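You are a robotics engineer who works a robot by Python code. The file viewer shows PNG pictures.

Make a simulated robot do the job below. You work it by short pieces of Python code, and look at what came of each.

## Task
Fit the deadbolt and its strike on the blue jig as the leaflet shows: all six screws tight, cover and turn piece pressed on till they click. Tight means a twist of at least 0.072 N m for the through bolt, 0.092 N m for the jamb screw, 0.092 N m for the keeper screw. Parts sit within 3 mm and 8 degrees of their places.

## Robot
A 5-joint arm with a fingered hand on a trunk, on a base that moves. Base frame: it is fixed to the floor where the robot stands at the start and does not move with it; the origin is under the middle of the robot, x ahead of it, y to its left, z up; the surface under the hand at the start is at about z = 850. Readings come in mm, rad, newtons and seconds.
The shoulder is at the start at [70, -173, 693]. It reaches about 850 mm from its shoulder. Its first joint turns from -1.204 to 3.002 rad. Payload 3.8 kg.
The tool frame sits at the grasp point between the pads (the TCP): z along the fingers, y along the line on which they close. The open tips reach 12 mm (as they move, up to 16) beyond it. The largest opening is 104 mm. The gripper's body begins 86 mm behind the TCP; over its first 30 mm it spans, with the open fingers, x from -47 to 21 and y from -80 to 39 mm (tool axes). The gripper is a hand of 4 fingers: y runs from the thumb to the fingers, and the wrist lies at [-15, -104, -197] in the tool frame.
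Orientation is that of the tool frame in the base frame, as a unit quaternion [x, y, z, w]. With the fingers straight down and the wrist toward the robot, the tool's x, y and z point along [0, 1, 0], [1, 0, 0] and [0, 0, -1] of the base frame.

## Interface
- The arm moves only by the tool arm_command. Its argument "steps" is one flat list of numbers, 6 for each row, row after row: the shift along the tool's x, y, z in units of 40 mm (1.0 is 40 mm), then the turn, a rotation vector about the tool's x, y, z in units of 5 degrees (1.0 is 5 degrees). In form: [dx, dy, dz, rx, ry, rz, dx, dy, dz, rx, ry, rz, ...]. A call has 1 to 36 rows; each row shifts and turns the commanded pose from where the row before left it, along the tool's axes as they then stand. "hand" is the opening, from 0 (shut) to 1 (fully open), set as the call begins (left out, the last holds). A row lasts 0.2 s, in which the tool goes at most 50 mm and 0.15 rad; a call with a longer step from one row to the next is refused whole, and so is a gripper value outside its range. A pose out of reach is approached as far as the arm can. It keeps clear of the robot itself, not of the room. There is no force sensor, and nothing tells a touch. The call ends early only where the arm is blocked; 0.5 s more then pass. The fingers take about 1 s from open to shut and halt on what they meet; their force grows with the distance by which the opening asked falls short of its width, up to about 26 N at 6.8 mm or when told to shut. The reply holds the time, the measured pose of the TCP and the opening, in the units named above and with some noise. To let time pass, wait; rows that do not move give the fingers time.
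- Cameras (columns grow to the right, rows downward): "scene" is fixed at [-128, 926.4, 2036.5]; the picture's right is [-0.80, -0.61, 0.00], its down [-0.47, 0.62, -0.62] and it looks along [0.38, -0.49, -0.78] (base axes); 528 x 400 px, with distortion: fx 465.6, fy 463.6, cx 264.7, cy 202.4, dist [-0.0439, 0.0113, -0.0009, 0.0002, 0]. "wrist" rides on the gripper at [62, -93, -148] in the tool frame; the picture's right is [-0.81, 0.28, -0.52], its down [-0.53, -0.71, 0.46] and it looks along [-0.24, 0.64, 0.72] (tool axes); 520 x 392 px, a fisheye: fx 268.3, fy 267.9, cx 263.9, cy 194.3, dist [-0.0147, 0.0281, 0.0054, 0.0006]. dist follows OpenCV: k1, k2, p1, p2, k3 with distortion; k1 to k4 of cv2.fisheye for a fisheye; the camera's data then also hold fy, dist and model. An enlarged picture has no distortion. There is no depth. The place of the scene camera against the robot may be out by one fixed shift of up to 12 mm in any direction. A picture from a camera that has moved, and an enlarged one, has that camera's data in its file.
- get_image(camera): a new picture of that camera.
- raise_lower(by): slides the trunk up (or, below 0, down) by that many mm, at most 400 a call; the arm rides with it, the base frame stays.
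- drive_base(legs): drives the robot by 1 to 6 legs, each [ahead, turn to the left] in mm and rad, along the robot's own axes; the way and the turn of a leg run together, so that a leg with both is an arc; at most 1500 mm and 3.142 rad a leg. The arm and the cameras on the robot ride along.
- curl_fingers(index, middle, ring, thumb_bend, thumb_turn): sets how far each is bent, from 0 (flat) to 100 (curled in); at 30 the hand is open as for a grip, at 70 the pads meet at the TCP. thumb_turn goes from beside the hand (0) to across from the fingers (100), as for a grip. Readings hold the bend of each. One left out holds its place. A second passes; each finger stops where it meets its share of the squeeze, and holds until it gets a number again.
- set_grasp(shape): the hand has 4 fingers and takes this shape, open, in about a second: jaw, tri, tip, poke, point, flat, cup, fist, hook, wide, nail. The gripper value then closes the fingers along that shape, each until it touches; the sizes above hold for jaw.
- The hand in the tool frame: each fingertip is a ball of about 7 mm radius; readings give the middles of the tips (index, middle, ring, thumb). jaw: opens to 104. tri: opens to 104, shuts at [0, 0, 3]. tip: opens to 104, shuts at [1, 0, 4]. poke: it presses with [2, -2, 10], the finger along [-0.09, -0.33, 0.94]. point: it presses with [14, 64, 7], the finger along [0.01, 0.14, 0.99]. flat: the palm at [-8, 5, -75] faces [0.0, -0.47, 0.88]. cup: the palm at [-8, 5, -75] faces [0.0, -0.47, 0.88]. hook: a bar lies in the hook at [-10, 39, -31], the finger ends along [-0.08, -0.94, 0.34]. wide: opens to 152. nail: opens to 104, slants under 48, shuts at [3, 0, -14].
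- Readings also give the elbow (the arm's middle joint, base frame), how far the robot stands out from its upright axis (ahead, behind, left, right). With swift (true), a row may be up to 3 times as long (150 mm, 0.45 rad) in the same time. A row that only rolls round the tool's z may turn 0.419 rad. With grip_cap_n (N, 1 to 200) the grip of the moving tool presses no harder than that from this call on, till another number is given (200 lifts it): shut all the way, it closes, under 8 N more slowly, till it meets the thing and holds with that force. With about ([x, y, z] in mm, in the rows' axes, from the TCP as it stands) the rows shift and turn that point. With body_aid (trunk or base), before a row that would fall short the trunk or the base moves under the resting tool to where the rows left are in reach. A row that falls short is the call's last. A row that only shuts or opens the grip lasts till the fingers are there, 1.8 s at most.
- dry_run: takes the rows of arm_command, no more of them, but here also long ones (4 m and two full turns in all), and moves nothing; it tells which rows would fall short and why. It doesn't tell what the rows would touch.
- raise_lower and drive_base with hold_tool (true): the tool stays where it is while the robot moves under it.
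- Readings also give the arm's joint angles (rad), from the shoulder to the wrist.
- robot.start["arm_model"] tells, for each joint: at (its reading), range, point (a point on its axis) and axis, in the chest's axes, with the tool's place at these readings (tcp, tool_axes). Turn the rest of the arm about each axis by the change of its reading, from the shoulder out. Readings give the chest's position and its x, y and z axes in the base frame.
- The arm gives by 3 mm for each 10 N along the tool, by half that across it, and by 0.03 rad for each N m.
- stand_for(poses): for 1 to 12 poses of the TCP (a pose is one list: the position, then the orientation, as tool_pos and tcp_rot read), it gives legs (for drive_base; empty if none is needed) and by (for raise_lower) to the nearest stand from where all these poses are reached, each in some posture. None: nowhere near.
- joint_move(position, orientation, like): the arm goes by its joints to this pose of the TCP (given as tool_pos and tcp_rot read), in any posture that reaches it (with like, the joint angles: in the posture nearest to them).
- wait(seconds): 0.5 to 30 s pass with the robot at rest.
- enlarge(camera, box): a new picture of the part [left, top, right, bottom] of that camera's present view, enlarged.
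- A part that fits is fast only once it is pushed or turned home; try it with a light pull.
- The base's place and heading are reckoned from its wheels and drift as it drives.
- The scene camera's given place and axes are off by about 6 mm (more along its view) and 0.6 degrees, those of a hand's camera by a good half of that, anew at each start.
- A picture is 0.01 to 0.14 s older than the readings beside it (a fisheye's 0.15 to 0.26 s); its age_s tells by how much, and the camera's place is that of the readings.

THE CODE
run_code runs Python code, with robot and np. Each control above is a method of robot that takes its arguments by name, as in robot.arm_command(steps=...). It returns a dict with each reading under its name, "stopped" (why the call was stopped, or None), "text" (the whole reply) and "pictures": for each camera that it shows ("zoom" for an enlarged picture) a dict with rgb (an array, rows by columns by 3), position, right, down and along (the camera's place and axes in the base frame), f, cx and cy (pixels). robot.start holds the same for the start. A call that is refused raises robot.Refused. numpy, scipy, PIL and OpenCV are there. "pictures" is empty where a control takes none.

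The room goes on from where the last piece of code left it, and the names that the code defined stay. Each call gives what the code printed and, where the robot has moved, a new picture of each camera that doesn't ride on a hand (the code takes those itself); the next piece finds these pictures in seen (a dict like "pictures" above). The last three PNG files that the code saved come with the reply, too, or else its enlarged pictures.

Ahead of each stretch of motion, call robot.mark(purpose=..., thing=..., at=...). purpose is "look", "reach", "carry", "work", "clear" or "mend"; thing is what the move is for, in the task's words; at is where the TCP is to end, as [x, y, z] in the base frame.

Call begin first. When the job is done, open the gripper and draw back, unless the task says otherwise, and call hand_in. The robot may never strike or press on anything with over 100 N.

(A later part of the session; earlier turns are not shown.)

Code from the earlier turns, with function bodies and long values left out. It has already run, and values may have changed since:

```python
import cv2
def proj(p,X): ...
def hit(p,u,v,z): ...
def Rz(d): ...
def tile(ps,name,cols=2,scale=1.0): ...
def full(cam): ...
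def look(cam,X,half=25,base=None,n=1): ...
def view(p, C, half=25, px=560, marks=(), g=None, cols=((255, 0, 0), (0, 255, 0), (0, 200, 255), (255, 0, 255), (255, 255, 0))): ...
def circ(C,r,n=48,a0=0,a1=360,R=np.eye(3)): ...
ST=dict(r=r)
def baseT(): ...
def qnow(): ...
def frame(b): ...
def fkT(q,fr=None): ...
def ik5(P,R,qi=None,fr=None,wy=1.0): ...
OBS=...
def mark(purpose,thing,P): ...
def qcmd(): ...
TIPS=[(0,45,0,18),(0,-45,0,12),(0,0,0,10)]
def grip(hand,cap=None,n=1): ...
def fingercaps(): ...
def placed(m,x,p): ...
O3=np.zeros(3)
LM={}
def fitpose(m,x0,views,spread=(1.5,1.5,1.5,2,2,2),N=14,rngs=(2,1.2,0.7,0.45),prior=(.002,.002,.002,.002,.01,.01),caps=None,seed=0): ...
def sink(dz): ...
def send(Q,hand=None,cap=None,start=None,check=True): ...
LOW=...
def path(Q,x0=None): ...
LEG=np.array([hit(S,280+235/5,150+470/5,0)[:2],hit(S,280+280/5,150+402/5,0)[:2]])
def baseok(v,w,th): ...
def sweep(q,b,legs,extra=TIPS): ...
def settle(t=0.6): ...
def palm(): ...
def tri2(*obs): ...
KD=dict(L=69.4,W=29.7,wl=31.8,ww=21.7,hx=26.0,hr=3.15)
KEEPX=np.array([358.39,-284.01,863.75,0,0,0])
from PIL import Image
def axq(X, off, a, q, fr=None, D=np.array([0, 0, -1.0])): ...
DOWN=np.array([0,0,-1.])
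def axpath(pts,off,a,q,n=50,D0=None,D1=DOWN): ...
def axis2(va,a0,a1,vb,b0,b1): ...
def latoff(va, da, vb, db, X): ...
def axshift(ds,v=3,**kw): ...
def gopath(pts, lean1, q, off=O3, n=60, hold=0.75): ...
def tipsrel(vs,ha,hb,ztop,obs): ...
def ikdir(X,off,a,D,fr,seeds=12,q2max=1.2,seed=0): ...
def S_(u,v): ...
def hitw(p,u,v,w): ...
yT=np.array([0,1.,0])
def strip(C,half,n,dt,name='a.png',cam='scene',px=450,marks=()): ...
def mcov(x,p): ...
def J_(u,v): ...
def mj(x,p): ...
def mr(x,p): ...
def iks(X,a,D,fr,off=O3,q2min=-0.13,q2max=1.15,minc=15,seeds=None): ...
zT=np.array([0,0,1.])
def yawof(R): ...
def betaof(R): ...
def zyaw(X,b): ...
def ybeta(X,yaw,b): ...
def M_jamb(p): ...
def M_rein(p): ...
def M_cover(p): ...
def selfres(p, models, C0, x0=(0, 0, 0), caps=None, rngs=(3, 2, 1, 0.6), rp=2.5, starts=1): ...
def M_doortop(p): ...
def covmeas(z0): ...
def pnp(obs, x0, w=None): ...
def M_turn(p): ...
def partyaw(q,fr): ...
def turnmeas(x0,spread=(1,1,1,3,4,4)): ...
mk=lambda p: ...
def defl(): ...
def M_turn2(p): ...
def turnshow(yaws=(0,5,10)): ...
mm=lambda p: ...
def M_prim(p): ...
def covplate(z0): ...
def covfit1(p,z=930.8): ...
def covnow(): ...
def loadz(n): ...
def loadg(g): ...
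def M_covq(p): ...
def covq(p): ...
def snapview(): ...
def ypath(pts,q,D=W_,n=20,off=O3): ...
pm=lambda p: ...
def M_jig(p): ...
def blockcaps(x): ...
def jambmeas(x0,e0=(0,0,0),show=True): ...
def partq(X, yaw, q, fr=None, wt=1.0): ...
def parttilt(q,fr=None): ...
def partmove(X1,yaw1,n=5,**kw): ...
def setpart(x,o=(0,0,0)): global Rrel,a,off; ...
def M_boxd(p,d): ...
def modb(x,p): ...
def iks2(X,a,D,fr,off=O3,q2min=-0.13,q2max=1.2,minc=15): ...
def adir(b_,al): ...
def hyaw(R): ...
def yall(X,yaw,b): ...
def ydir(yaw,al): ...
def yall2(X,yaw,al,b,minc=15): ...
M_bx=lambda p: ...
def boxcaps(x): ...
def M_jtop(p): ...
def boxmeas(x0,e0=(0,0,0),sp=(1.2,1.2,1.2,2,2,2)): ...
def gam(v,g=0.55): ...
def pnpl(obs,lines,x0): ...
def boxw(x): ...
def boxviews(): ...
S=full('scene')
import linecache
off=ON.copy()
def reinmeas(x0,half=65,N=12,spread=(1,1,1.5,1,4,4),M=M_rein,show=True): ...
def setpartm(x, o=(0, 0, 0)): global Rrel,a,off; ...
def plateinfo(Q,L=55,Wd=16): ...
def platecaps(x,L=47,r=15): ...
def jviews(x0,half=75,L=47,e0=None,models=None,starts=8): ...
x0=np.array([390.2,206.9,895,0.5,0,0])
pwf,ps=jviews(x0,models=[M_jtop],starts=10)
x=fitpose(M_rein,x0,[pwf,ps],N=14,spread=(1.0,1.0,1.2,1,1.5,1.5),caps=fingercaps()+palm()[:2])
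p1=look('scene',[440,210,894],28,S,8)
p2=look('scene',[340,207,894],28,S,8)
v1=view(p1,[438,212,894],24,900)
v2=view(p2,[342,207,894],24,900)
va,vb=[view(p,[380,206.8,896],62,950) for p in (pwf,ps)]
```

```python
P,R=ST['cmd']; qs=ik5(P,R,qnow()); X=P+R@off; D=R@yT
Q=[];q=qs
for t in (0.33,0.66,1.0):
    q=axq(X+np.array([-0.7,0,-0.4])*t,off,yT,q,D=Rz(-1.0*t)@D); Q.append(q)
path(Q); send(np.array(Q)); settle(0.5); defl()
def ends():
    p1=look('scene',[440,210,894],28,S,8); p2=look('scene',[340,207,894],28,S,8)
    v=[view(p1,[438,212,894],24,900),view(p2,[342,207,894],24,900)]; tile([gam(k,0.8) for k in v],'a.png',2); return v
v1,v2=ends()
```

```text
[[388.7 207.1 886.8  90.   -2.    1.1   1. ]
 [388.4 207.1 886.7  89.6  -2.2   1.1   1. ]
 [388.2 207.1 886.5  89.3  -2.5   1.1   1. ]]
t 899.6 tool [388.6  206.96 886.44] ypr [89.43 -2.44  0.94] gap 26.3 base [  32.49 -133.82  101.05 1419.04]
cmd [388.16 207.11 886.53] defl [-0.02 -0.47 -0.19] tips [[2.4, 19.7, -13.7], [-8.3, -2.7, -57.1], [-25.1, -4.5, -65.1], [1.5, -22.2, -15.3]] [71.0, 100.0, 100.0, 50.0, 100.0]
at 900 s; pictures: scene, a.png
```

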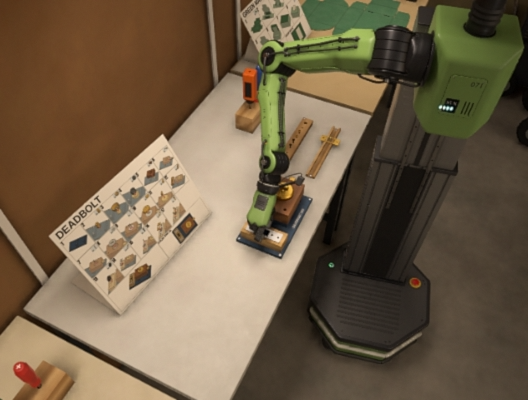

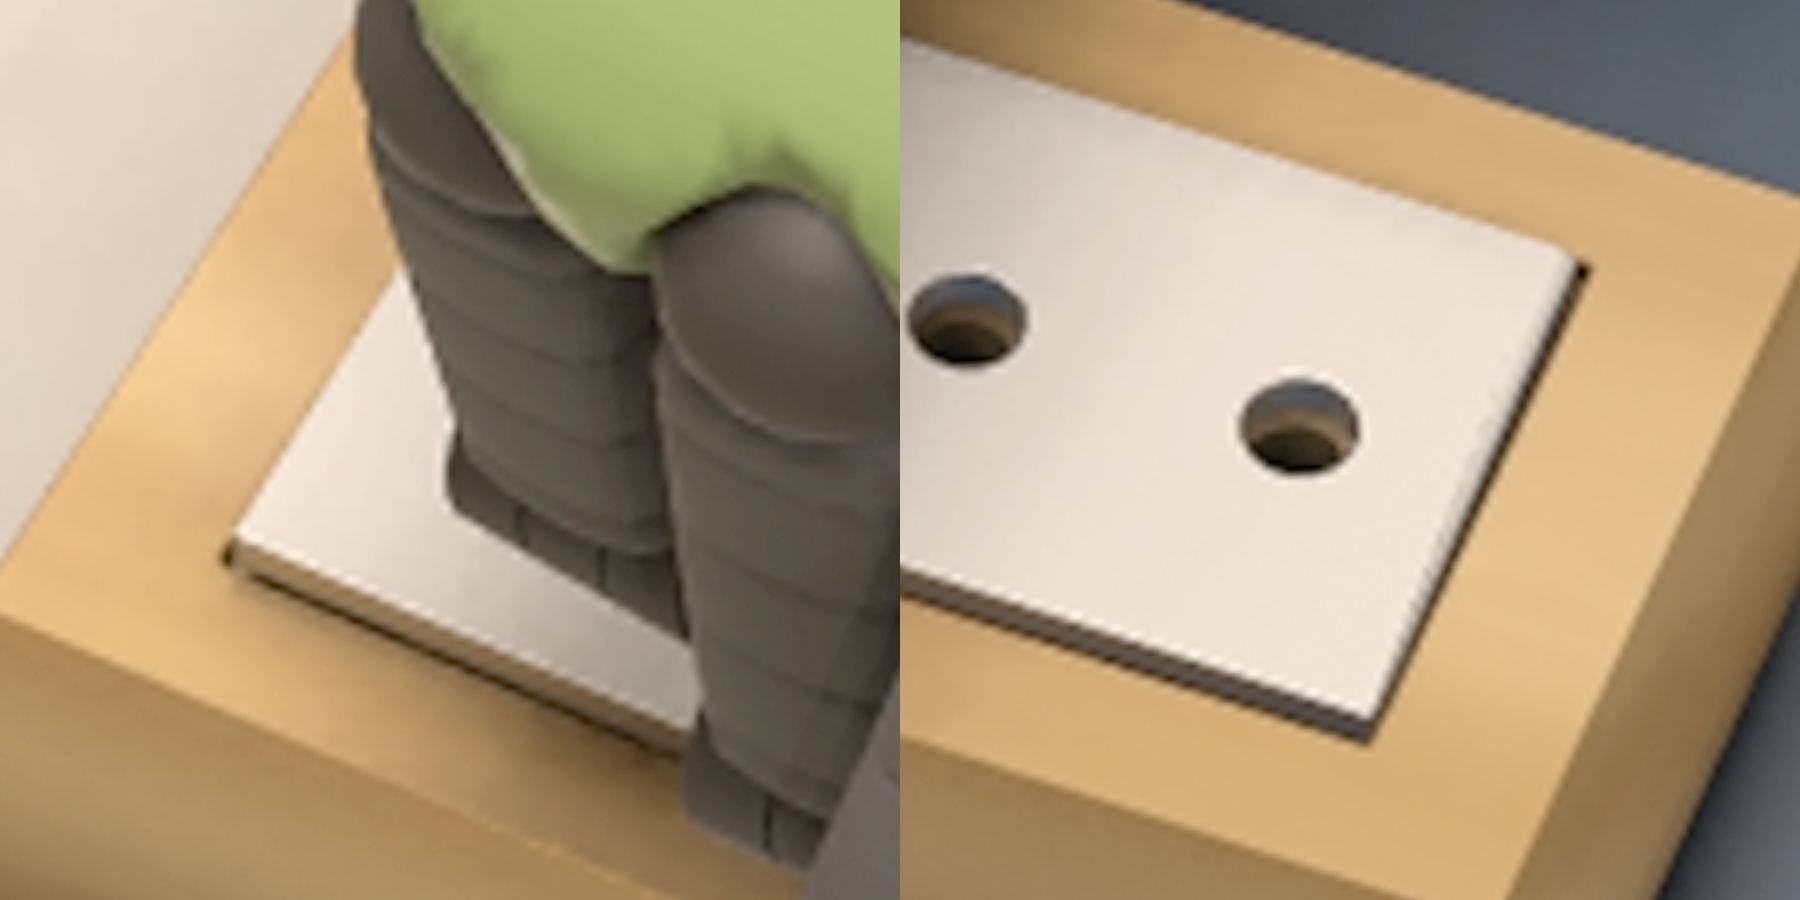

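```python
mark('clear','reinforcer',[390,215,930])
grip(38/104,n=2); settle(0.5); defl(); v1,v2=ends()
```

```text
t 901.2 tool [388.17 206.84 886.14] ypr [89.43 -2.44  0.94] gap 39.9 base [  32.47 -133.4   101.06 1419.04]
[[2.2, 26.2, -13.6], [-8.3, -2.7, -57.1], [-25.1, -4.5, -65.1], [-0.3, -27.9, -14.5]] [66.0, 100.0, 100.0, 42.0, 100.0]
cmd [388.16 207.11 886.53] defl [ 0.25 -0.62 -0.49] tips [[2.2, 24.3, -13.6], [-9.0, -4.3, -48.7], [-24.6, -7.0, -57.3], [-0.3, -27.9, -14.5]] [68.0, 94.0, 96.0, 43.0, 100.0]
at 902 s; pictures: scene, a.png
```

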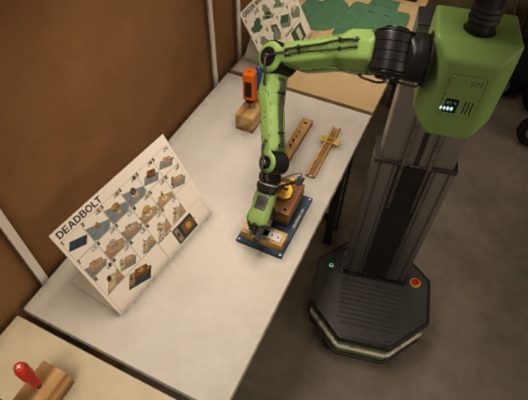

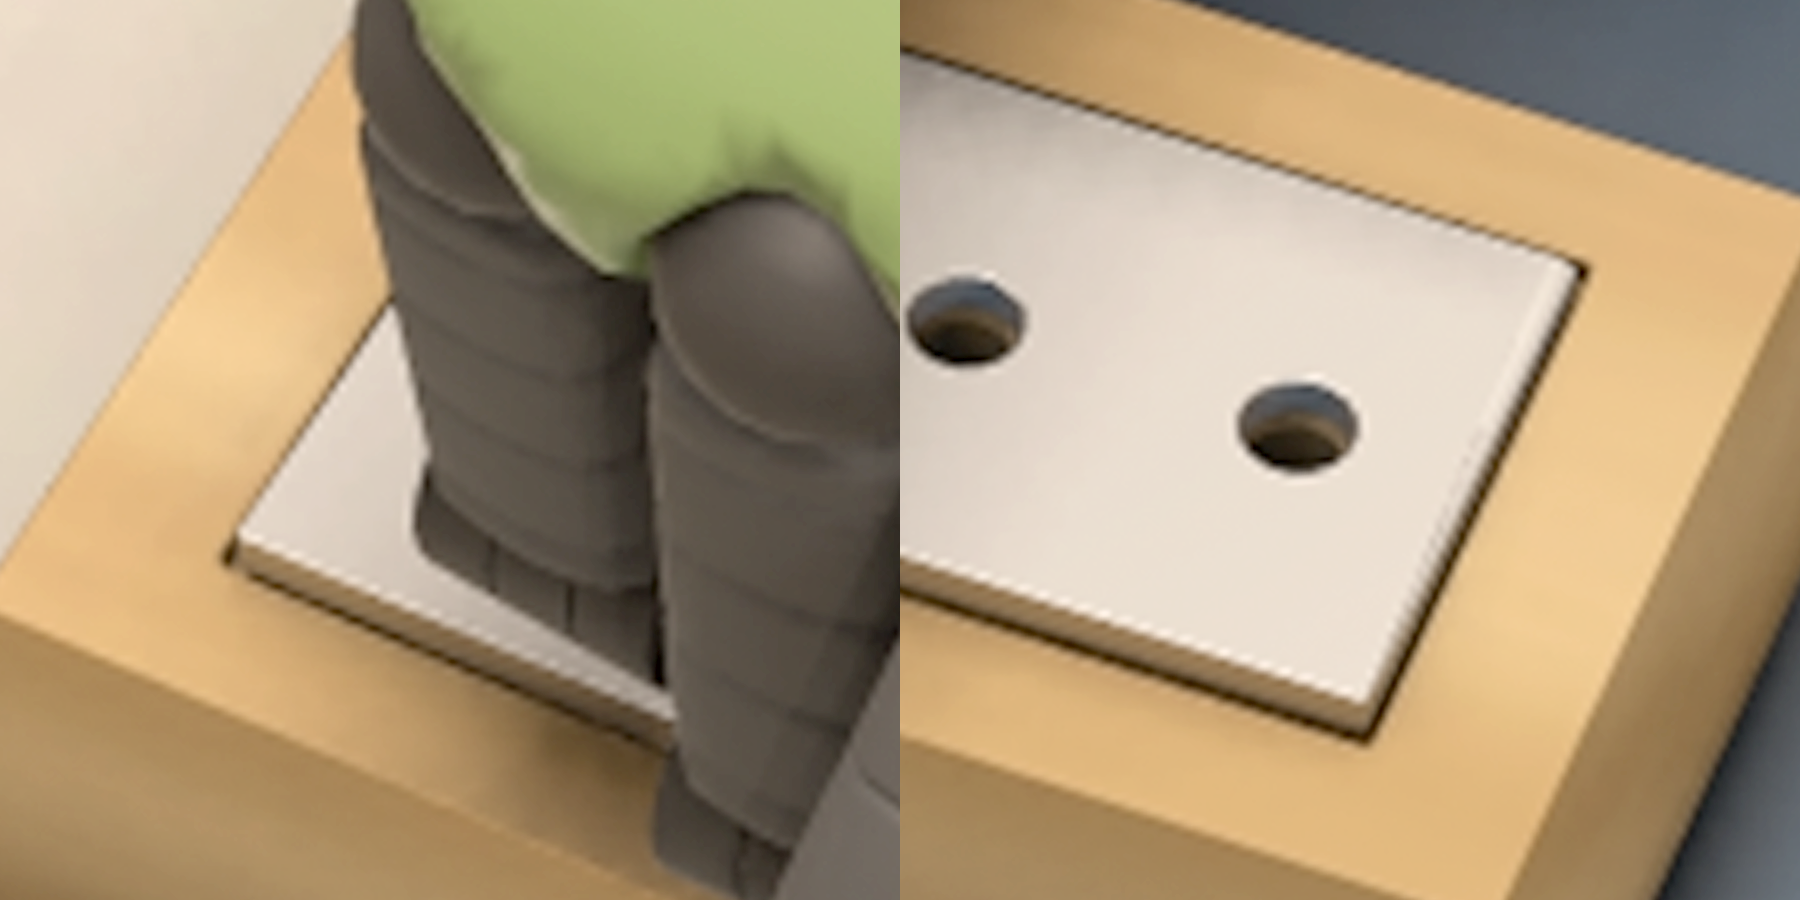

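```python
import time
t0=time.time()
SC=[np.array([470.15,w,z]) for w,z in ((-179,886),(-207,886),(-235,882.5),(-263,882.5))]
HO=[np.array([435.3,206.6,908.]),np.array([345.3,206.6,908.])]
def okz(X,b,hs=(1330,1380,1430,1480),q2min=-0.11,q2max=1.1):
    o=[]
    for h in hs:
        fr=frame(np.r_[b[:3],h]); s=iks(X,zT,DOWN,fr,q2min=q2min,q2max=q2max,minc=18)
        if s: o.append((h,round(float(s[0][1]),2),round(float(yawof(fkT(s[0],fr)[1])))))
    return o
b0=baseT()
for th in (20,30,40,45,50,55,60,65,70):
    b=np.r_[b0[:2],th]
    print(th,'s0',okz(SC[0],b,(1380,1480)),'s3',okz(SC[3],b,(1380,1480)),'| far',okz(HO[0],b,(1380,1480)),'near',okz(HO[1],b,(1380,1480)))
print(time.time()-t0)
```

```text
20 s0 [(1380, 0.11, 13), (1480, 0.09, 15)] s3 [(1380, 0.37, 0), (1480, 0.28, 5)] | far [] near []
30 s0 [(1380, 0.34, 13), (1480, 0.26, 17)] s3 [(1380, 0.63, 3), (1480, 0.45, 9)] | far [] near []
40 s0 [(1380, 0.62, 16), (1480, 0.43, 22)] s3 [(1480, 0.64, 22)] | far [] near []
45 s0 [(1380, 0.84, 27), (1480, 0.53, 27)] s3 [(1380, 0.6, -67), (1480, 0.73, 33)] | far [] near []
50 s0 [(1480, 0.62, 34)] s3 [(1380, 0.77, -45), (1480, 0.49, -79)] | far [] near []
55 s0 [(1480, 0.71, 45)] s3 [(1380, 0.9, -36), (1480, 0.55, -67)] | far [(1380, -0.04, 59), (1480, -0.04, 58)] near []
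60 s0 [(1380, 0.68, -44), (1480, 0.79, 58)] s3 [(1380, 0.98, -34), (1480, 0.59, -58)] | far [(1380, 0.06, 56), (1480, 0.05, 56)] near []
65 s0 [(1380, 0.81, -32), (1480, 0.51, -61)] s3 [(1480, 0.63, -52)] | far [(1380, 0.16, 53), (1480, 0.13, 55)] near [(1380, -0.04, 68), (1480, -0.03, 67)]
70 s0 [(1380, 0.9, -27), (1480, 0.56, -52)] s3 [(1480, 0.64, -48)] | far [(1380, 0.27, 50), (1480, 0.22, 54)] near [(1380, 0.07, 66), (1480, 0.05, 67)]
5.78229546546936
at 902 s; pictures: none, as the robot has not moved
```

```python
print(S['position'].round(0))
def nat(X,b,a_=zT,off_=O3,q2min=-0.11,q2max=1.1,minc=15):
    fr=frame(b); s=iks(X,a_,DOWN,fr,off=off_,q2min=q2min,q2max=q2max,minc=minc,seeds=[np.array([0.1,0.3,1.7,-1.3,0.5]),np.array([-0.6,0.7,1.8,-0.6,0.9])])
    return s[0] if s else None
t0=time.time()
for v in (32,-40,-110,-180):
  for w in (-260,-134,-10):
    best=[]
    for th in range(20,90,4):
        if not baseok(v,w,th): continue
        for h in (1300,1390,1480):
            b=np.array([v,w,th,h]); qn=nat(HO[1],b)
            if qn is None or qn[1]>0.1: continue
            q3=nat(SC[3],b); q0_=nat(SC[0],b)
            f=lambda q:None if q is None else (round(float(q[1]),2),round(float(yawof(fkT(q,frame(b))[1]))))
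            if q0_ is not None: best.append((th,h,f(qn),f(q0_),f(q3)))
    print(v,w,best[:5])
print(time.time()-t0)
```

```text
[  61.  933. 2024.]
32 -260 []
32 -134 [(64, 1390, (-0.06, 68), (0.74, -38), None), (64, 1480, (-0.05, 67), (0.5, -63), (0.62, -53)), (68, 1390, (0.02, 66), (0.82, -31), None), (68, 1480, (0.02, 67), (0.54, -55), (0.64, -49)), (72, 1480, (0.09, 66), (0.57, -49), (0.65, -47))]
32 -10 [(52, 1480, (-0.11, 58), (0.6, -63), (0.74, -53)), (56, 1390, (-0.06, 59), (1.02, -36), None), (56, 1480, (-0.04, 58), (0.64, -57), (0.75, -52)), (60, 1480, (0.02, 59), (0.66, -53), (0.75, -51)), (64, 1480, (0.09, 60), (0.68, -50), (0.73, -51))]
-40 -260 [(60, 1390, (-0.09, 69), (0.72, 12), (0.83, -13)), (60, 1480, (-0.08, 67), (0.58, 27), (0.49, -71)), (64, 1390, (-0.02, 66), (0.81, 9), (0.97, -6)), (64, 1480, (-0.02, 66), (0.65, 31), (0.55, -56)), (68, 1390, (0.05, 63), (0.9, 8), (1.05, -6))]
-40 -134 [(56, 1390, (-0.06, 61), (0.92, -9), None), (56, 1480, (-0.05, 60), (0.51, -72), (0.68, -45)), (60, 1390, (0.02, 58), (1.02, -9), None), (60, 1480, (0.02, 59), (0.57, -56), (0.73, -38)), (64, 1480, (0.09, 58), (0.64, -43), (0.76, -35))]
-40 -10 [(44, 1480, (-0.1, 50), (0.56, -74), (0.78, -39)), (48, 1480, (-0.03, 50), (0.65, -55), (0.82, -37)), (52, 1480, (0.04, 50), (0.72, -43), (0.84, -37))]
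-110 -260 [(52, 1480, (-0.11, 62), (0.47, 14), (0.6, 4)), (56, 1300, (-0.07, 62), (0.65, -33), None), (56, 1390, (-0.06, 62), (0.63, -5), None), (56, 1480, (-0.05, 61), (0.54, 12), (0.66, 4)), (60, 1390, (0.01, 59), (0.66, -19), None)]
-110 -134 [(48, 1390, (-0.08, 55), (0.66, -32), None), (48, 1480, (-0.07, 54), (0.61, -1), (0.71, -16)), (52, 1480, (-0.01, 53), (0.67, -1), None), (56, 1480, (0.06, 51), (0.73, -1), (0.82, -11))]
-110 -10 [(40, 1480, (-0.05, 44), (0.66, -21), None), (44, 1480, (0.01, 43), (0.69, -30), None)]
-180 -260 [(48, 1390, (-0.1, 58), (0.5, -2), (0.62, -23)), (52, 1300, (-0.04, 56), (0.62, -24), None), (52, 1390, (-0.04, 56), (0.57, -8), (0.65, -40)), (56, 1300, (0.03, 53), (0.66, -43), None), (56, 1390, (0.03, 53), (0.63, -18), None)]
-180 -134 [(40, 1480, (-0.11, 50), (0.48, -6), (0.58, -21)), (44, 1300, (-0.06, 50), (0.65, -48), None), (44, 1390, (-0.06, 49), (0.62, -26), None), (44, 1480, (-0.05, 49), (0.54, -9), (0.63, -27)), (48, 1390, (0.01, 47), (0.65, -43), None)]
-180 -10 [(32, 1480, (-0.1, 41), (0.52, -20), (0.6, -37)), (36, 1300, (-0.05, 40), (0.67, -76), None), (36, 1390, (-0.04, 40), (0.64, -47), (0.64, -118)), (36, 1480, (-0.03, 39), (0.57, -25), (0.64, -47)), (40, 1390, (0.03, 37), (0.62, -89), (0.7, -127))]
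39.950735569000244
at 902 s; pictures: none, as the robot has not moved
```

```python
H=[(k,''.join(linecache.cache[k][2])) for k in linecache.cache if k.startswith('code')]
idx=[i for i,(k,s) in enumerate(H) if 'offG' in s or 'HOLED' in s]; print(idx)
idb=[i for i,(k,s) in enumerate(H) if 'tipsrel' in s or "through bolt" in s]; print(idb)
for i in idx[:8]: print('#####',i); print(H[i][1][:1500])
```

```text
[351, 354, 361, 376, 377, 378, 379, 548]
[309, 312, 313, 314, 318, 321, 323, 324, 325, 327, 337, 339, 340, 341, 342, 346, 365, 371, 374, 420, 521, 522, 548]
##### 351
OBS.update(OB0); LOW['tail']=([385,56,900.],[397,88,946])
BG=-24.0; aD=np.array([-np.sin(np.radians(BG)),0,np.cos(np.radians(BG))]); eD=np.array([aD[2],0,-aD[0]]); offG=-10*eD
mark('reach','power driver',[665,-205,1075])
sink(-45)
upd(robot.set_grasp(shape='jaw'))
q=qcmd(); fr=chestT()
GP=np.array([665.1,-255.4,1036.])
qg=ikdir(GP,offG,np.array([0,1.,0]),np.array([1.,0,0]),fr,seeds=10); print([x.round(2) for x in qg]); qg=qg[0]; R=fkT(qg)[1]; print(R.round(3),R.T@DOWN)
qp=axq(GP+[0,52,38],offG,np.array([0,1.,0]),qg,D=np.array([1.,0,0])); print(qp.round(2),fkT(qp)[0],clear(qp,fr),fkT(qp)[1].T@DOWN)
print(TIPS)
qs=jcurve(q,qp,bump=20); Q=plan([(qs,42)],q); report(Q); path(Q)
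##### 354
GP=np.array([665.6,-253.4,1035.])
yT=np.array([0,1.,0]); vD=np.array([1.,0,0])
q=qcmd(); qs=axpath([GP+[0,22,13],GP],offG,yT,q,n=20,D1=vD); Q=plan([(qs,18)],q); report(Q)
mark('reach','power driver',fkT(Q[-1])[0])
send(Q,hand=62/104); settle(0.5); print(ST['r']['fingertips'],tipsT_().round(1))
Wn=full('wrist'); pw=look('wrist',np.array([662,-255,1010.]),70,Wn,2); vw=view(pw,[662,-255,1010],75,900)
ps=look('scene',np.array([662,-255,1020.]),70,S,4); tile([vw,view(ps,[662,-255,1020],75,900)],'a.png',2)
##### 361
b=baseT(); HOLED=np.array([665.3,-255.6,920.])
for th in (54,56,58,60,64):
    fr=frame([b[0],b[1],th,b[3]]); s=''
    for nm,X in (('A',BA-[0,0,8]),('B',BB-[0,0,8]),('stand+10',HOLED+[0,0,10]),('stand',HOLED-[0,0,65])):
        q_=axq(X,off,a,DGRASP[2] if 'st' in nm else q,fr); P_,R_=fkT(q_,fr); s+=f' |{nm} yaw{np.degrees(np.arctan2(R_[1,1],R_[0,1])):.0f} {q_.round(2)} e{np.linalg.norm(P_+R_@off-X):.1f}'
    print(th,s)
##### 376
va,vb=vs; BA2=hit(vb,488,562,937.7); BB2=hit(vb,409,710,937.7); print(BA2,BB2); va=anchor(va,(527,633),BA2); print(proj(va,BB2))
Tp,ax=axis2(va,(494,567),(536,92),vb,(522,455),(505,2))
Pc,Rc_=ST['cmd']; print(ax@Rc_,(Tp-Pc)@Rc_,a,off)
a=ax@Rc_; off=(Tp-Pc)@Rc_; b=baseT()
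for th in (44,46,48,50):
    fr=frame([b[0],b[1],th,b[3]]); s=''
    for nm,X in (('stand+10',HOLED+[0,0,10]),('stand',HOLED-[0,0,65])):
        q_=axq(X,off,a,DGRASP[2],fr); P_,R_=fkT(q_,fr); s+=f' |{nm} yaw{np.degrees(np.arctan2(R_[1,1],R_[0,1])):.0f} {q_.round(2)} e{np.linalg.norm(P_+R_@off-X):.1f}'
    print(th,s)
##### 377
mark('carry','power driver',DGRASP[0]+[0,0,80])
drive([(0,-6.2)]); q=qcmd(); Pc,Rc_=ST['cmd']; print(Pc+Rc_@off)
qs=axpath([[470,-35,966],[570,-150,962],[650,-238,945],HOLED+[1.5,1.5,14]],off,a,q); Q=plan([(qs,36)],q); report(Q)
send(Q); settle(0.5)
Wn=full('wrist'); pw=look('wrist',np.array([665,-255,950.]),50,Wn,2); vw=view(pw,[665,-255,950],45,900)
ps=look('scene',np.array([665,-255,950.]),50,S,4); vsn=view(ps,[665,-255,950],45,900); vs=[vw,vsn]; tile(vs,'a.png',2)
##### 378
va,vb=vs; HOLED=hit(vb,453,675,920); print(HOLED); va=anchor(va,(435,597),HOLED)
Tp,e=tri2((va,(381,545)),(vb,(399,563))); print(Tp,e,hit(va,381,545,933),hit(vb,399,563,933))
Pc,Rc_=ST['cmd']; print(Pc+Rc_@off); off=(Tp-Pc)@Rc_; print(off)
d=HOLED-Tp
axshift([[d[0],d[1],d[2]+3]],v=4); settle(0.5)
Wn=full('wrist'); pw=look('wrist',np.array([665,-255,930.]),25,Wn,2); vw=view(pw,[665,-255,930],22,700)
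ps=look('scene',np.array([665,-255,930.]),25,S,4); vsn=view(ps,[665,-255,930],22,700); vs=[vw,vsn]; tile(vs,'a.png',2)
##### 379
va,vb=vs; va=anchor(va,(325,436),HOLED)
Tp,e=tri2((va,(349,472)),(vb,(372,468))); print(Tp-HOLED,e); d=HOLED-Tp
axshift([[d[0],d[1],-2],[0,0,-8],[0,0,-45],[0,0,d[2]-64+55]],v=9); settle(0.5); print(ST['cmd'][0],ST['r']['fingertips'])
ps=look('scene',np.array([662,-255,1000.]),100,S,4); vsn=view(ps,[662,-255,1000.],105,1000); tile([vsn,SDv],'a.png',2,0.9)
##### 548
H=[(k,''.join(linecache.cache[k][2])) for k in linecache.cache if k.startswith('code')]
idx=[i for i,(k,s) in enumerate(H) if 'offG' in s or 'HOLED' in s]; print(idx)
idb=[i for i,(k,s) in enumerate(H) if 'tipsrel' in s or "through bolt" in s]; print(idb)
for i in idx[:8]: print('#####',i); print(H[i][1][:1500])
at 902 s; pictures: none, as the robot has not moved
```

```python
S=full('scene')
p1=look('scene',[358,-284,862],55,S,8); p2=look('scene',[470,-220,875],75,S,8); p3=look('scene',[662,-255,980],130,S,4)
tile([view(p1,[358,-284,862],52,620,marks=[LM['keeper']['m'](p1)[0]]),view(p2,[470,-220,875],70,620),view(p3,[662,-255,980],125,620)],'a.png',3)
print(KEEPX,KD,[ (k,LM[k]['C'].round(1)) for k in LM])
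```

```text
[ 358.39 -284.01  863.75    0.      0.      0.  ] {'L': 69.4, 'W': 29.7, 'wl': 31.8, 'ww': 21.7, 'hx': 26.0, 'hr': 3.15} [('js0', array([458.3,   3.8, 862.3])), ('js1', array([322.3,   3.8, 862.3])), ('js2', array([322.3, 239.8, 862.3])), ('js3', array([458.3, 239.8, 862.3])), ('pin0', array([448.3, 190.8, 869. ])), ('pin1', array([332.3, 222.8, 869. ])), ('pin2', array([422.3, 129.8, 894. ])), ('pin3', array([358.3, 129.8, 894. ])), ('door', array([390.8,  79.9, 912.2])), ('keeper', array([ 358.4, -284. ,  863.8])), ('rkA', array([ 470.2, -118. ,  869.9])), ('rkC', array([ 470.2, -338. ,  869.9])), ('rkB', array([ 460. , -235. ,  869.9])), ('bs2', array([ 470. , -262.8,  880.7])), ('ks2', array([ 470.3, -207.1,  884.1])), ('doorF', array([391. ,  12.3, 909. ])), ('jamb', array([390.3, 206.6, 884. ])), ('rein', array([355.7, 367.7, 852. ])), ('cov2', array([390.8,  71.9, 940.8])), ('box', array([ 546.1, -272. ,  862. ]))]
at 902 s; pictures: a.png
```

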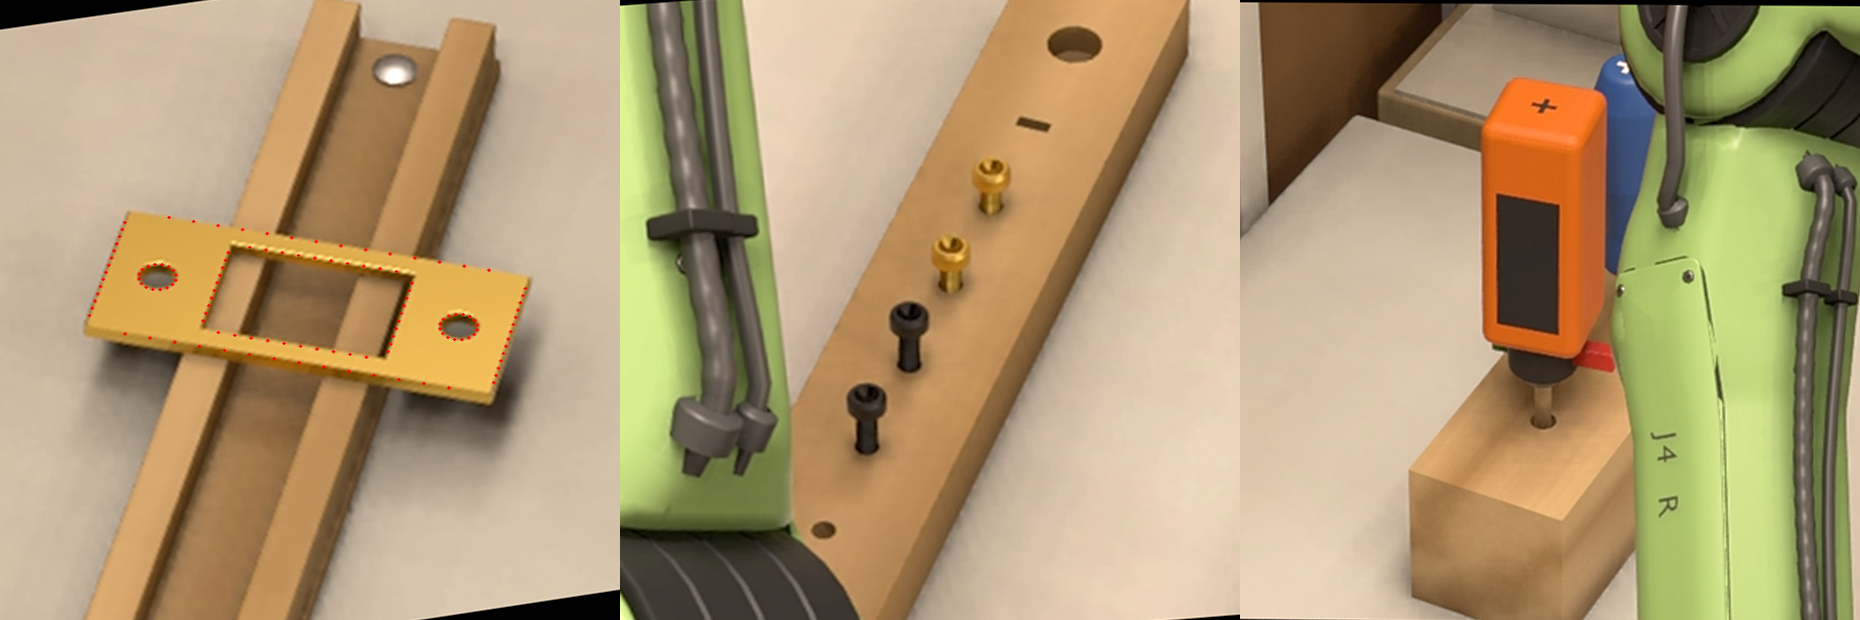

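```python
XK=np.array([358.4,-284,853.]); XKP=np.array([390.3,206.6,889.])
t0=time.time()
for (v,w) in ((32,-134),(-60,-260),(-110,-260),(-110,-330)):
    print('base',v,w)
    for th in (40,56,70,85):
        if not baseok(v,w,th): continue
        o=[]
        for h in (1330,1400,1480):
            b=np.array([v,w,th,h]); o.append((h,[k[:2] for k in yall2(XK,90,-1,b)],[k[:2] for k in yall2(XK,-90,-1,b)]))
        print('  pick',th,[k for k in o if k[1] or k[2]])
    for th in (85,95,105):
        if not baseok(v,w,th): continue
        print('  place',th,[(h,[k[:2] for k in yall2(XKP,90,-1,np.array([v,w,th,h]))]) for h in (1250,1330,1400,1480)])
print(time.time()-t0)
```

```text
base 32 -134
  pick 40 [(1400, [(-24.8, 0.77)], []), (1480, [(-44.9, 0.39)], [(-23.8, 0.3)])]
  pick 56 [(1400, [], [(5.6, 0.43)]), (1480, [(-20.3, 0.54)], [(0.1, 0.35)])]
  pick 70 [(1480, [(-6.7, 0.53)], [])]
  pick 85 [(1480, [], [(15.3, 0.28)])]
  place 85 [(1250, [(-29.0, 0.64)]), (1330, [(-23.4, 0.57)]), (1400, [(-20.1, 0.47)]), (1480, [(-17.8, 0.37)])]
  place 95 [(1250, []), (1330, []), (1400, [(-14.3, 0.79)]), (1480, [(-13.1, 0.57)])]
  place 105 [(1250, []), (1330, []), (1400, []), (1480, [(-0.6, 0.79)])]
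base -60 -260
  pick 40 [(1330, [(-42.0, 0.62)], []), (1400, [(-50.4, 0.37)], []), (1480, [(-58.8, 0.22)], [])]
  pick 56 [(1400, [(-19.3, 0.85)], []), (1480, [(-30.7, 0.5)], [(-4.1, 0.33)])]
  pick 70 [(1480, [(-13.2, 0.66)], [(13.1, 0.39)])]
  pick 85 [(1400, [], [(31.0, 0.48)]), (1480, [(2.9, 0.67)], [(25.2, 0.4)])]
  place 85 [(1250, [(-37.3, 0.57)]), (1330, [(-32.8, 0.51)]), (1400, [(-29.4, 0.45)]), (1480, [(-26.5, 0.38)])]
  place 95 [(1250, [(-41.9, 0.91)]), (1330, [(-34.8, 0.79)]), (1400, [(-29.9, 0.68)]), (1480, [(-26.0, 0.55)])]
  place 105 [(1250, []), (1330, [(-34.0, 1.17)]), (1400, [(-27.8, 0.93)]), (1480, [(-23.7, 0.73)])]
base -110 -260
  pick 40 [(1330, [(-45.6, 0.68)], []), (1400, [(-53.2, 0.44)], [])]
  pick 56 [(1400, [(-21.9, 0.92)], []), (1480, [(-33.6, 0.56)], [(-0.7, 0.38)])]
  pick 70 [(1400, [(6.6, 1.11)], []), (1480, [(-15.6, 0.72)], [(17.5, 0.46)])]
  pick 85 [(1330, [], [(43.9, 0.65)]), (1400, [], [(36.9, 0.56)]), (1480, [(0.3, 0.71)], [(30.1, 0.47)])]
  place 85 [(1250, [(-42.4, 0.67)]), (1330, [(-37.3, 0.59)]), (1400, [(-33.6, 0.51)]), (1480, [(-30.5, 0.43)])]
  place 95 [(1250, [(-45.9, 1.04)]), (1330, [(-38.4, 0.87)]), (1400, [(-33.6, 0.74)]), (1480, [(-29.7, 0.6)])]
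  place 105 [(1250, []), (1330, []), (1400, [(-30.3, 0.99)]), (1480, [(-27.0, 0.77)])]
base -110 -330
  pick 40 [(1330, [(-56.8, 0.32)], [])]
  pick 56 [(1330, [(-21.4, 1.11)], []), (1400, [(-32.7, 0.65)], []), (1480, [(-37.3, 0.43)], [(-11.2, 0.31)])]
  pick 70 [(1400, [(-3.9, 1.07)], []), (1480, [(-20.9, 0.65)], [(12.3, 0.41)])]
  pick 85 [(1400, [], [(34.9, 0.54)]), (1480, [(-2.4, 0.75)], [])]
  place 85 [(1250, [(-39.2, 0.53)]), (1330, [(-35.4, 0.48)]), (1400, [(-32.4, 0.43)]), (1480, [(-29.7, 0.37)])]
  place 95 [(1250, [(-44.7, 0.81)]), (1330, [(-38.8, 0.71)]), (1400, [(-34.5, 0.63)]), (1480, [(-30.7, 0.53)])]
  place 105 [(1250, [(-50.0, 1.16)]), (1330, [(-41.1, 0.98)]), (1400, [(-35.4, 0.83)]), (1480, [(-30.7, 0.68)])]
27.483410835266113
at 902 s; pictures: none, as the robot has not moved
```

```python
b0=baseT()
def allz(X,b,a_=zT,off_=O3,minc=12):
    fr=frame(b); return [(round(float(yawof(fkT(s,fr)[1]))),s.round(2).tolist()) for s in iks2(X,a_,DOWN,fr,off=off_,q2min=-0.16,minc=minc)]
for th in (58,62,66):
  for h in (1440,1480):
    b=np.r_[b0[:2],th,h]; print(th,h)
    for nm,X in (('s0',SC[0]),('s1',SC[1]),('s2',SC[2]),('s3',SC[3]),('far',HO[0]),('near',HO[1])): print('   ',nm,allz(X,b))
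```

```text
58 1440
    s0 [(-70, [-0.43, 0.49, 1.87, -1.87, 2.35])]
    s1 [(-62, [-0.55, 0.56, 1.92, -1.75, 2.3])]
    s2 [(-56, [-0.67, 0.61, 1.93, -1.63, 2.29])]
    s3 [(-51, [-0.78, 0.68, 1.94, -1.5, 2.3])]
    far [(57, [0.04, 0.01, 1.65, -1.04, 0.02])]
    near [(69, [-0.09, -0.16, 1.77, -1.05, -0.26])]
58 1480
    s0 [(53, [-0.87, 0.76, 1.69, -0.2, 0.83]), (-78, [-0.36, 0.44, 1.68, -1.81, 2.43])]
    s1 [(-72, [-0.46, 0.48, 1.73, -1.72, 2.38])]
    s2 [(-66, [-0.55, 0.53, 1.74, -1.61, 2.35])]
    s3 [(-61, [-0.65, 0.58, 1.76, -1.51, 2.34])]
    far [(57, [0.04, 0.01, 1.5, -0.9, 0.02])]
    near [(68, [-0.08, -0.14, 1.62, -0.91, -0.24]), (-125, [0.75, -0.15, 0.36, -1.76, -2.95])]
62 1440
    s0 [(-59, [-0.56, 0.55, 1.93, -1.76, 2.31])]
    s1 [(-53, [-0.69, 0.61, 1.96, -1.64, 2.31])]
    s2 [(-49, [-0.79, 0.67, 1.95, -1.52, 2.33])]
    s3 [(-46, [-0.89, 0.72, 1.95, -1.42, 2.37])]
    far [(55, [-0.0, 0.09, 1.69, -1.05, 0.15])]
    near [(68, [-0.12, -0.09, 1.81, -1.05, -0.15])]
62 1480
    s0 [(-68, [-0.47, 0.48, 1.74, -1.72, 2.39])]
    s1 [(-62, [-0.57, 0.53, 1.77, -1.62, 2.36])]
    s2 [(-59, [-0.66, 0.56, 1.77, -1.52, 2.36])]
    s3 [(-55, [-0.75, 0.61, 1.77, -1.42, 2.37])]
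    far [(56, [0.01, 0.08, 1.54, -0.9, 0.13])]
    near [(68, [-0.11, -0.08, 1.66, -0.91, -0.13])]
66 1440
    s0 [(-49, [-0.69, 0.61, 1.96, -1.65, 2.32])]
    s1 [(-46, [-0.8, 0.66, 1.97, -1.54, 2.35])]
    s2 [(-44, [-0.89, 0.7, 1.96, -1.45, 2.4])]
    s3 [(-43, [-0.98, 0.75, 1.94, -1.36, 2.46])]
    far [(54, [-0.05, 0.16, 1.73, -1.05, 0.27])]
    near [(67, [-0.15, -0.02, 1.84, -1.05, -0.03])]
66 1480
    s0 [(-59, [-0.58, 0.52, 1.78, -1.63, 2.38])]
    s1 [(-55, [-0.68, 0.56, 1.8, -1.53, 2.38])]
    s2 [(-53, [-0.76, 0.6, 1.78, -1.44, 2.4])]
    s3 [(-51, [-0.84, 0.63, 1.78, -1.35, 2.43])]
    far [(55, [-0.04, 0.15, 1.58, -0.91, 0.25])]
    near [(67, [-0.14, -0.02, 1.7, -0.91, -0.03])]
at 902 s; pictures: none, as the robot has not moved
```

```python
OB0=dict(OBS); OBS.pop('drv'); OBS.pop('tab')
GP=np.array([665.3,-255.6,1035.]); t0=time.time()
def drvgeom(be):
    aD=np.array([-np.sin(np.radians(be)),0,np.cos(np.radians(be))]); eD=np.array([aD[2],0,-aD[0]]); return aD,-10*eD
def evalA(b):
    fr=frame(b); f=lambda q:None if q is None else (round(float(q[1]),2),round(float(yawof(fkT(q,fr)[1]))))
    o=[f(nat(X,b)) for X in (SC[0],SC[3],HO[1])]
    if any(k is None for k in o) or o[1][1]<-30: return None
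    s=[q for q in iks(GP,yT,Rz(8)[:,0],fr,off=np.array([-10.,0,0]),minc=8,seeds=[np.array([0.3,0.7,1.5,-1.0,0.5])])]
    if not s: return o,'no drv'
    be=betaof(fkT(s[0],fr)[1]); aD,og=drvgeom(be); tip=og+180*aD
    return o,round(be,1),s[0].round(2).tolist(),[f(nat(np.array([v_,206.6,z]),b,aD,tip,q2min=-0.2)) for v_,z in ((345.3,900),(435.3,900))]
for v in (-70,-110,-150):
  for w in (-200,-260,-320):
    for th in (50,54,58,62,66):
      r_=evalA(np.array([v,w,th,1475.]))
      if r_: print(v,w,th,r_)
OBS.update(OB0); print(time.time()-t0)
```

```text
-70 -200 66 ([(0.61, -42), (0.77, -25), (0.1, 57)], np.float64(-47.2), [-0.19, 0.97, 1.32, -1.39, 0.79], [(0.04, 109), (0.23, 100)])
-70 -260 58 ([(0.56, 19), (0.72, 20), (-0.07, 65)], np.float64(-30.2), [0.1, 0.8, 1.34, -1.34, 0.65], [(-0.17, 104), (-0.02, 93)])
-70 -320 58 ([(0.46, 24), (0.6, 19), (-0.1, 68)], np.float64(-23.0), [0.23, 0.72, 1.3, -1.33, 0.64], [(-0.19, 101), (-0.05, 90)])
-70 -320 62 ([(0.53, 23), (0.67, 22), (-0.05, 66)], np.float64(-27.7), [0.16, 0.78, 1.3, -1.36, 0.69], [(-0.12, 103), (0.01, 93)])
-110 -200 50 ([(0.54, 7), (0.67, -4), (-0.1, 59)], np.float64(-27.4), [0.29, 0.74, 1.15, -1.16, 0.45], [None, (-0.06, 86)])
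-110 -200 54 ([(0.61, 5), (0.73, -5), (-0.04, 57)], np.float64(-31.4), [0.2, 0.81, 1.16, -1.18, 0.52], [(-0.13, 97), (0.02, 87)])
-110 -200 58 ([(0.67, 4), (0.74, -19), (0.03, 56)], np.float64(-35.7), [0.12, 0.87, 1.16, -1.2, 0.58], [(-0.05, 99), (0.1, 89)])
-110 -200 62 ([(0.73, 4), (0.81, -11), (0.09, 54)], np.float64(-40.3), [0.03, 0.92, 1.14, -1.23, 0.64], [(0.03, 101), (0.19, 92)])
-110 -200 66 ([(0.74, -11), (0.85, -11), (0.16, 52)], np.float64(-45.2), [-0.06, 0.96, 1.12, -1.25, 0.7], [(0.13, 104), (0.29, 95)])
-110 -260 54 ([(0.51, 12), (0.64, 3), (-0.08, 62)], np.float64(-24.9), [0.32, 0.73, 1.13, -1.19, 0.51], [(-0.17, 96), (-0.03, 86)])
-110 -260 58 ([(0.58, 11), (0.7, 3), (-0.02, 60)], np.float64(-29.1), [0.24, 0.79, 1.13, -1.21, 0.56], [(-0.1, 98), (0.04, 88)])
-110 -260 66 ([(0.7, 7), (0.77, -9), (0.1, 56)], np.float64(-38.5), [0.08, 0.9, 1.11, -1.26, 0.67], [(0.06, 102), (0.2, 92)])
-110 -320 62 ([(0.55, 15), (0.67, 8), (0.0, 62)], np.float64(-26.6), [0.29, 0.78, 1.08, -1.23, 0.61], [(-0.06, 97), (0.07, 87)])
-110 -320 66 ([(0.61, 13), (0.73, 7), (0.06, 60)], np.float64(-31.3), [0.22, 0.84, 1.07, -1.26, 0.65], [(0.02, 99), (0.14, 90)])
-150 -200 50 ([(0.54, 0), (0.65, -16), (-0.05, 55)], np.float64(-25.4), [0.47, 0.73, 0.87, -1.01, 0.35], [(-0.13, 90), (-0.0, 80)])
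-150 -260 54 ([(0.52, 6), (0.63, -7), (-0.04, 57)], np.float64(-23.0), [0.5, 0.72, 0.85, -1.03, 0.42], [(-0.1, 90), (0.02, 80)])
-150 -260 58 ([(0.58, 3), (0.67, -16), (0.02, 56)], np.float64(-26.9), [0.42, 0.78, 0.87, -1.05, 0.47], [(-0.03, 91), (0.09, 82)])
5.303643465042114
at 902 s; pictures: none, as the robot has not moved
```

```python
S=full('scene'); im=cv2.resize(gam(S,0.6)['rgb'],None,fx=3,fy=3,interpolation=cv2.INTER_CUBIC)
for C,col in (((-110,-305,0),(255,0,0)),((32,-134,0),(0,255,0))):
    for u in proj(S,circ(np.array(C,float),340,90)[0]): cv2.circle(im,(int(u[0]*3+1),int(u[1]*3+1)),2,col,-1)
Image.fromarray(im).save('a.png'); print(ST['r']['stands out'],LEG)
print([i for i,(k,s) in enumerate(H) if 'drive(' in s]); print([l for k,s in H for l in s.split('\n') if 'drive([' in l and 'def ' not in l][:60].__repr__()[:4000])
```

```text
[331.0, 272.0, 309.0, 528.0] [[ 321.383 -439.889]
 [ 308.519 -542.943]]
[19, 62, 68, 95, 108, 132, 148, 168, 171, 196, 204, 207, 363, 377, 386, 399, 408, 480, 499, 507, 526]
["r=drive([[0,75]]);state();print(r['text'])", 'drive([[190,0]])', "drive([[-357,35.5]]); ST['cmd']=cmdT(); state(); print(ST['r']['text'])", "mark('carry','latch',P_); send(Q); drive([[0,90.5-baseT()[2]]]); ST['cmd']=cmdT(); settle(0.5)", 'drive([(0,50-baseT()[2])]); qs=qcmd(); state(); print(qs)', 'drive([(0,66-baseT()[2])]); qs=qcmd(); state()', "drive([(-L_,0),(0,TH-baseT()[2])]); qcmd(); state(); print(ST['r']['fingertips'])", "drive([(-L_,0),(0,TH-baseT()[2])]); qcmd(); state(); print(ST['r']['fingertips'])", "send(Q); drive([(0,TH-baseT()[2])]); qcmd(); sink(48); settle(0.5); print(ST['r']['fingertips'])", 'drive([(0,60-baseT()[2])]); qs=qcmd()', 'drive([(0,50-baseT()[2])]); qs=qcmd(); PSI=-6; RP=Rdown(PSI)', "drive([(0,4.7)]); q=qcmd(); Pc,Rc_=ST['cmd'];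 print(Pc+Rc_@off)", "drive([(0,-6.2)]); q=qcmd(); Pc,Rc_=ST['cmd']; print(Pc+Rc_@off)", "drive([(122,20)]); upd(robot.set_grasp(shape='tri')); state()", 'drive([(0,-33.7)]); settle(0.5); q=qcmd(); b=baseT(); frg=frame([*b[:3],b[3]-36])', "send(Q); drive([(0,THD-b[2])]); settle(0.5); q=qcmd(); Pc,Rc_=ST['cmd']; print(Pc+Rc_@off,ST['r']['finger_gap'],ST['r']['fingertips'])", "drive([(0,30)]); upd(robot.set_grasp(shape='tri')); lift(1400-baseT()[3]); q=qcmd(); state()", "mark('reach','dust box',[546.2,-272.1,873]); drive([(0,45.7-baseT()[2])]); q=qcmd(); state()", "mark('carry','dust box',PK+[0,0,12]); send(Q); drive([(0,85.8-baseT()[2])]); q=qcmd(); state()", "drive([(0,16)]); r=upd(robot.set_grasp(shape='nail')); qs=qcmd(); state(); print(r['fingertips'],r['bend'])"]
at 902 s; pictures: a.png
```

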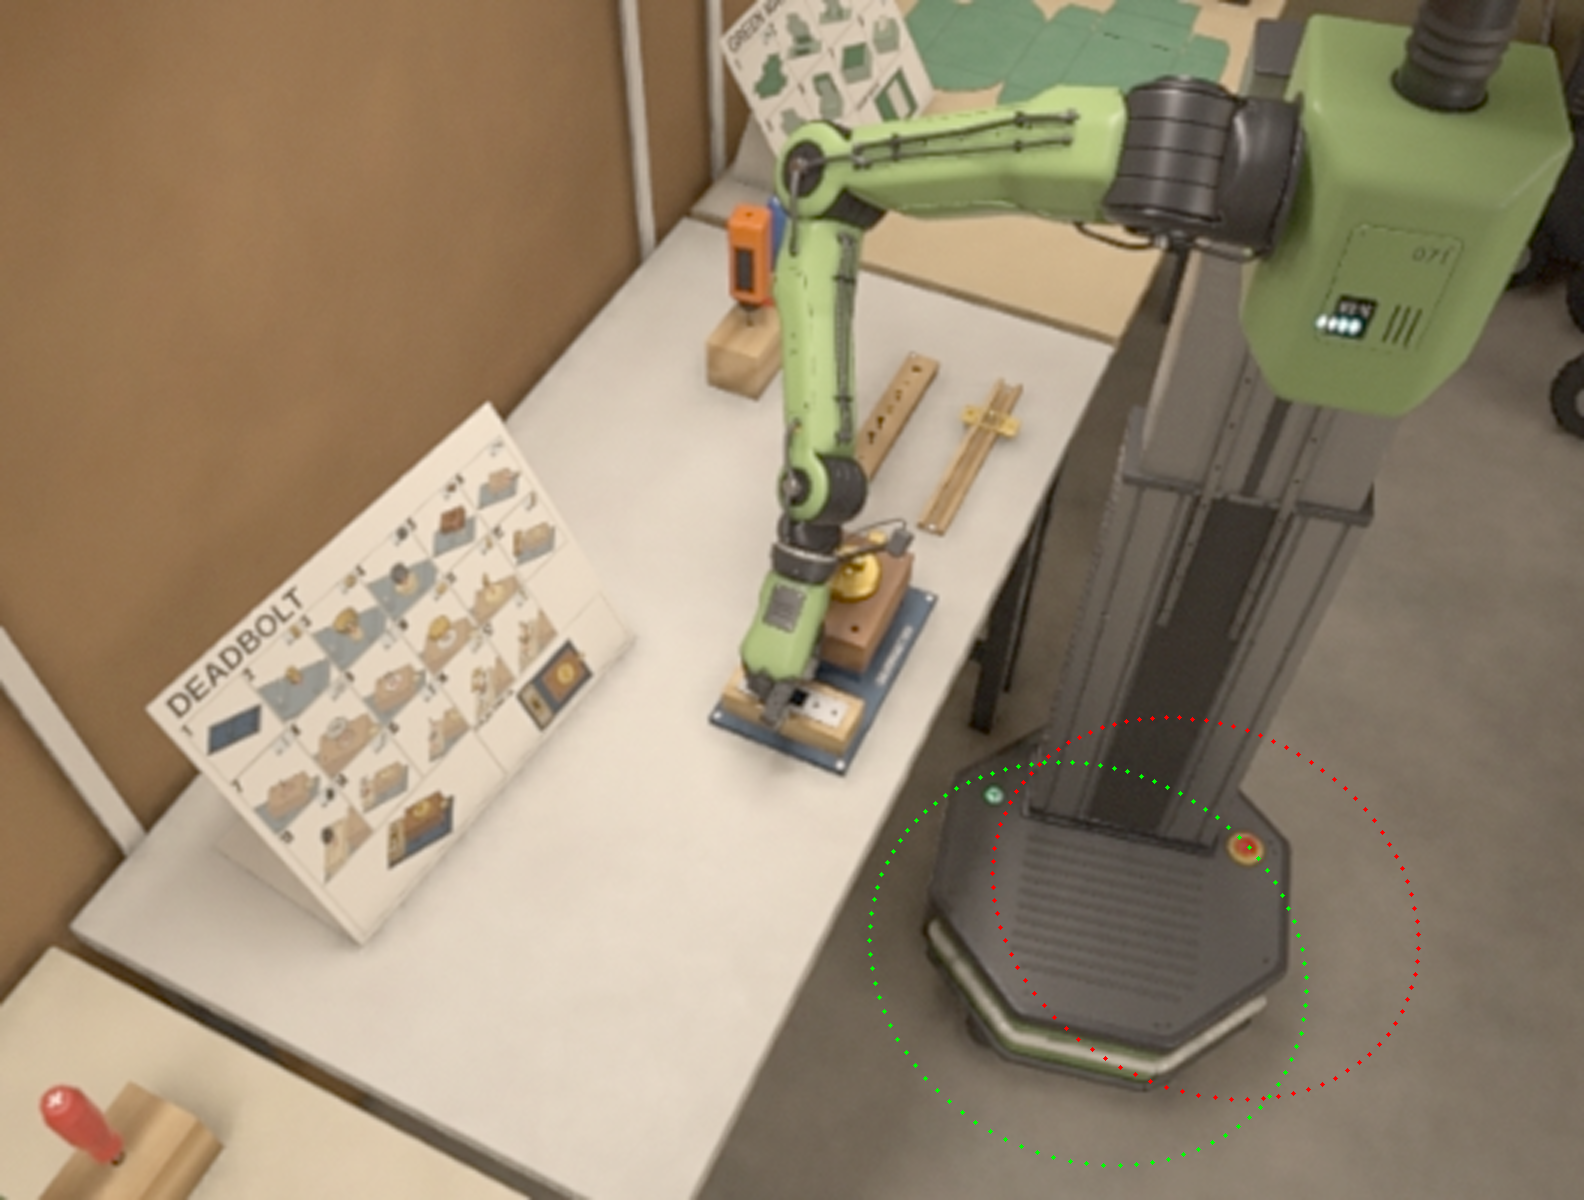

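```python
mark('clear','reinforcer',[390,225,1005])
sink(baseT()[3]-1474); LOW['jamb']=([323,180,850.],[458,233,899])
b0=baseT().copy(); bA=np.array([-110,-305,61.5,b0[3]]); d=b0[:2]-bA[:2]; thm=np.degrees(np.arctan2(d[1],d[0])); legs=[(0,thm-b0[2]),(-np.linalg.norm(d),0),(0,bA[2]-thm)]; print(legs)
qs=qcmd(); qf=nat(SC[0]+[0,0,110],bA); print(qs.round(2),qf.round(2))
for t in (0.3,0.5,0.7):
    qm=qs+(qf-qs)*t; P,R=fkT(qm); qm=axq(np.r_[P[:2],1008],O3,zT,qm,D=R[:,2]); print(t,fkT(qm)[0].round(),qm.round(2)); sweep(qm,b0,legs,extra=TIPS)
pw=None; ps=look('scene',[390.3,206.8,896],75,S,6)
xr=fitpose(M_rein,[390.2,206.7,895,0,0,0],[ps],N=6,spread=(.5,.5,.1,.5,.1,.1),prior=(.002,.002,3,.002,3,3),caps=fingercaps()+palm()[:2])
tile([view(ps,[390.3,206.8,896],68,1000,marks=[placed(M_rein,xr,ps)[0]])],'a.png',1)
```

```text
t 903.0 tool [387.72 207.14 939.64] ypr [89.43 -2.44  0.94] gap 38.0 base [  32.6  -133.74  101.05 1471.04]
[(0, np.float64(-50.83605661720164)), (np.float64(-222.85981610908047), 0), (0, np.float64(11.282664947642978))]
[-0.85  1.01  1.85 -0.38  1.19] [-0.13  0.65  1.81 -1.57  1.46]
0.3 [ 415.  264. 1008.] [-0.8   1.2   2.03 -0.9   1.66]
sweep (25, 'drv') low 51 end [-110.  -305.    61.5 1471. ]
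0.5 [ 424.  291. 1008.] [-0.33  0.78  1.95 -1.55  1.65]
sweep (10, 'drv') low 68 end [-110.  -305.    61.5 1471. ]
0.7 [ 422.  311. 1008.] [-0.24  0.74  1.89 -1.55  1.57]
sweep (7, 'drv') low 77 end [-110.  -305.    61.5 1471. ]
  score 0.853 [390.13 206.89 894.96   0.21  -0.05   0.02]
  score 0.853 [390.11 206.91 895.     0.24  -0.03   0.01]
  score 0.852 [390.12 206.92 895.     0.24   0.    -0.  ]
at 903 s; pictures: scene, a.png
```

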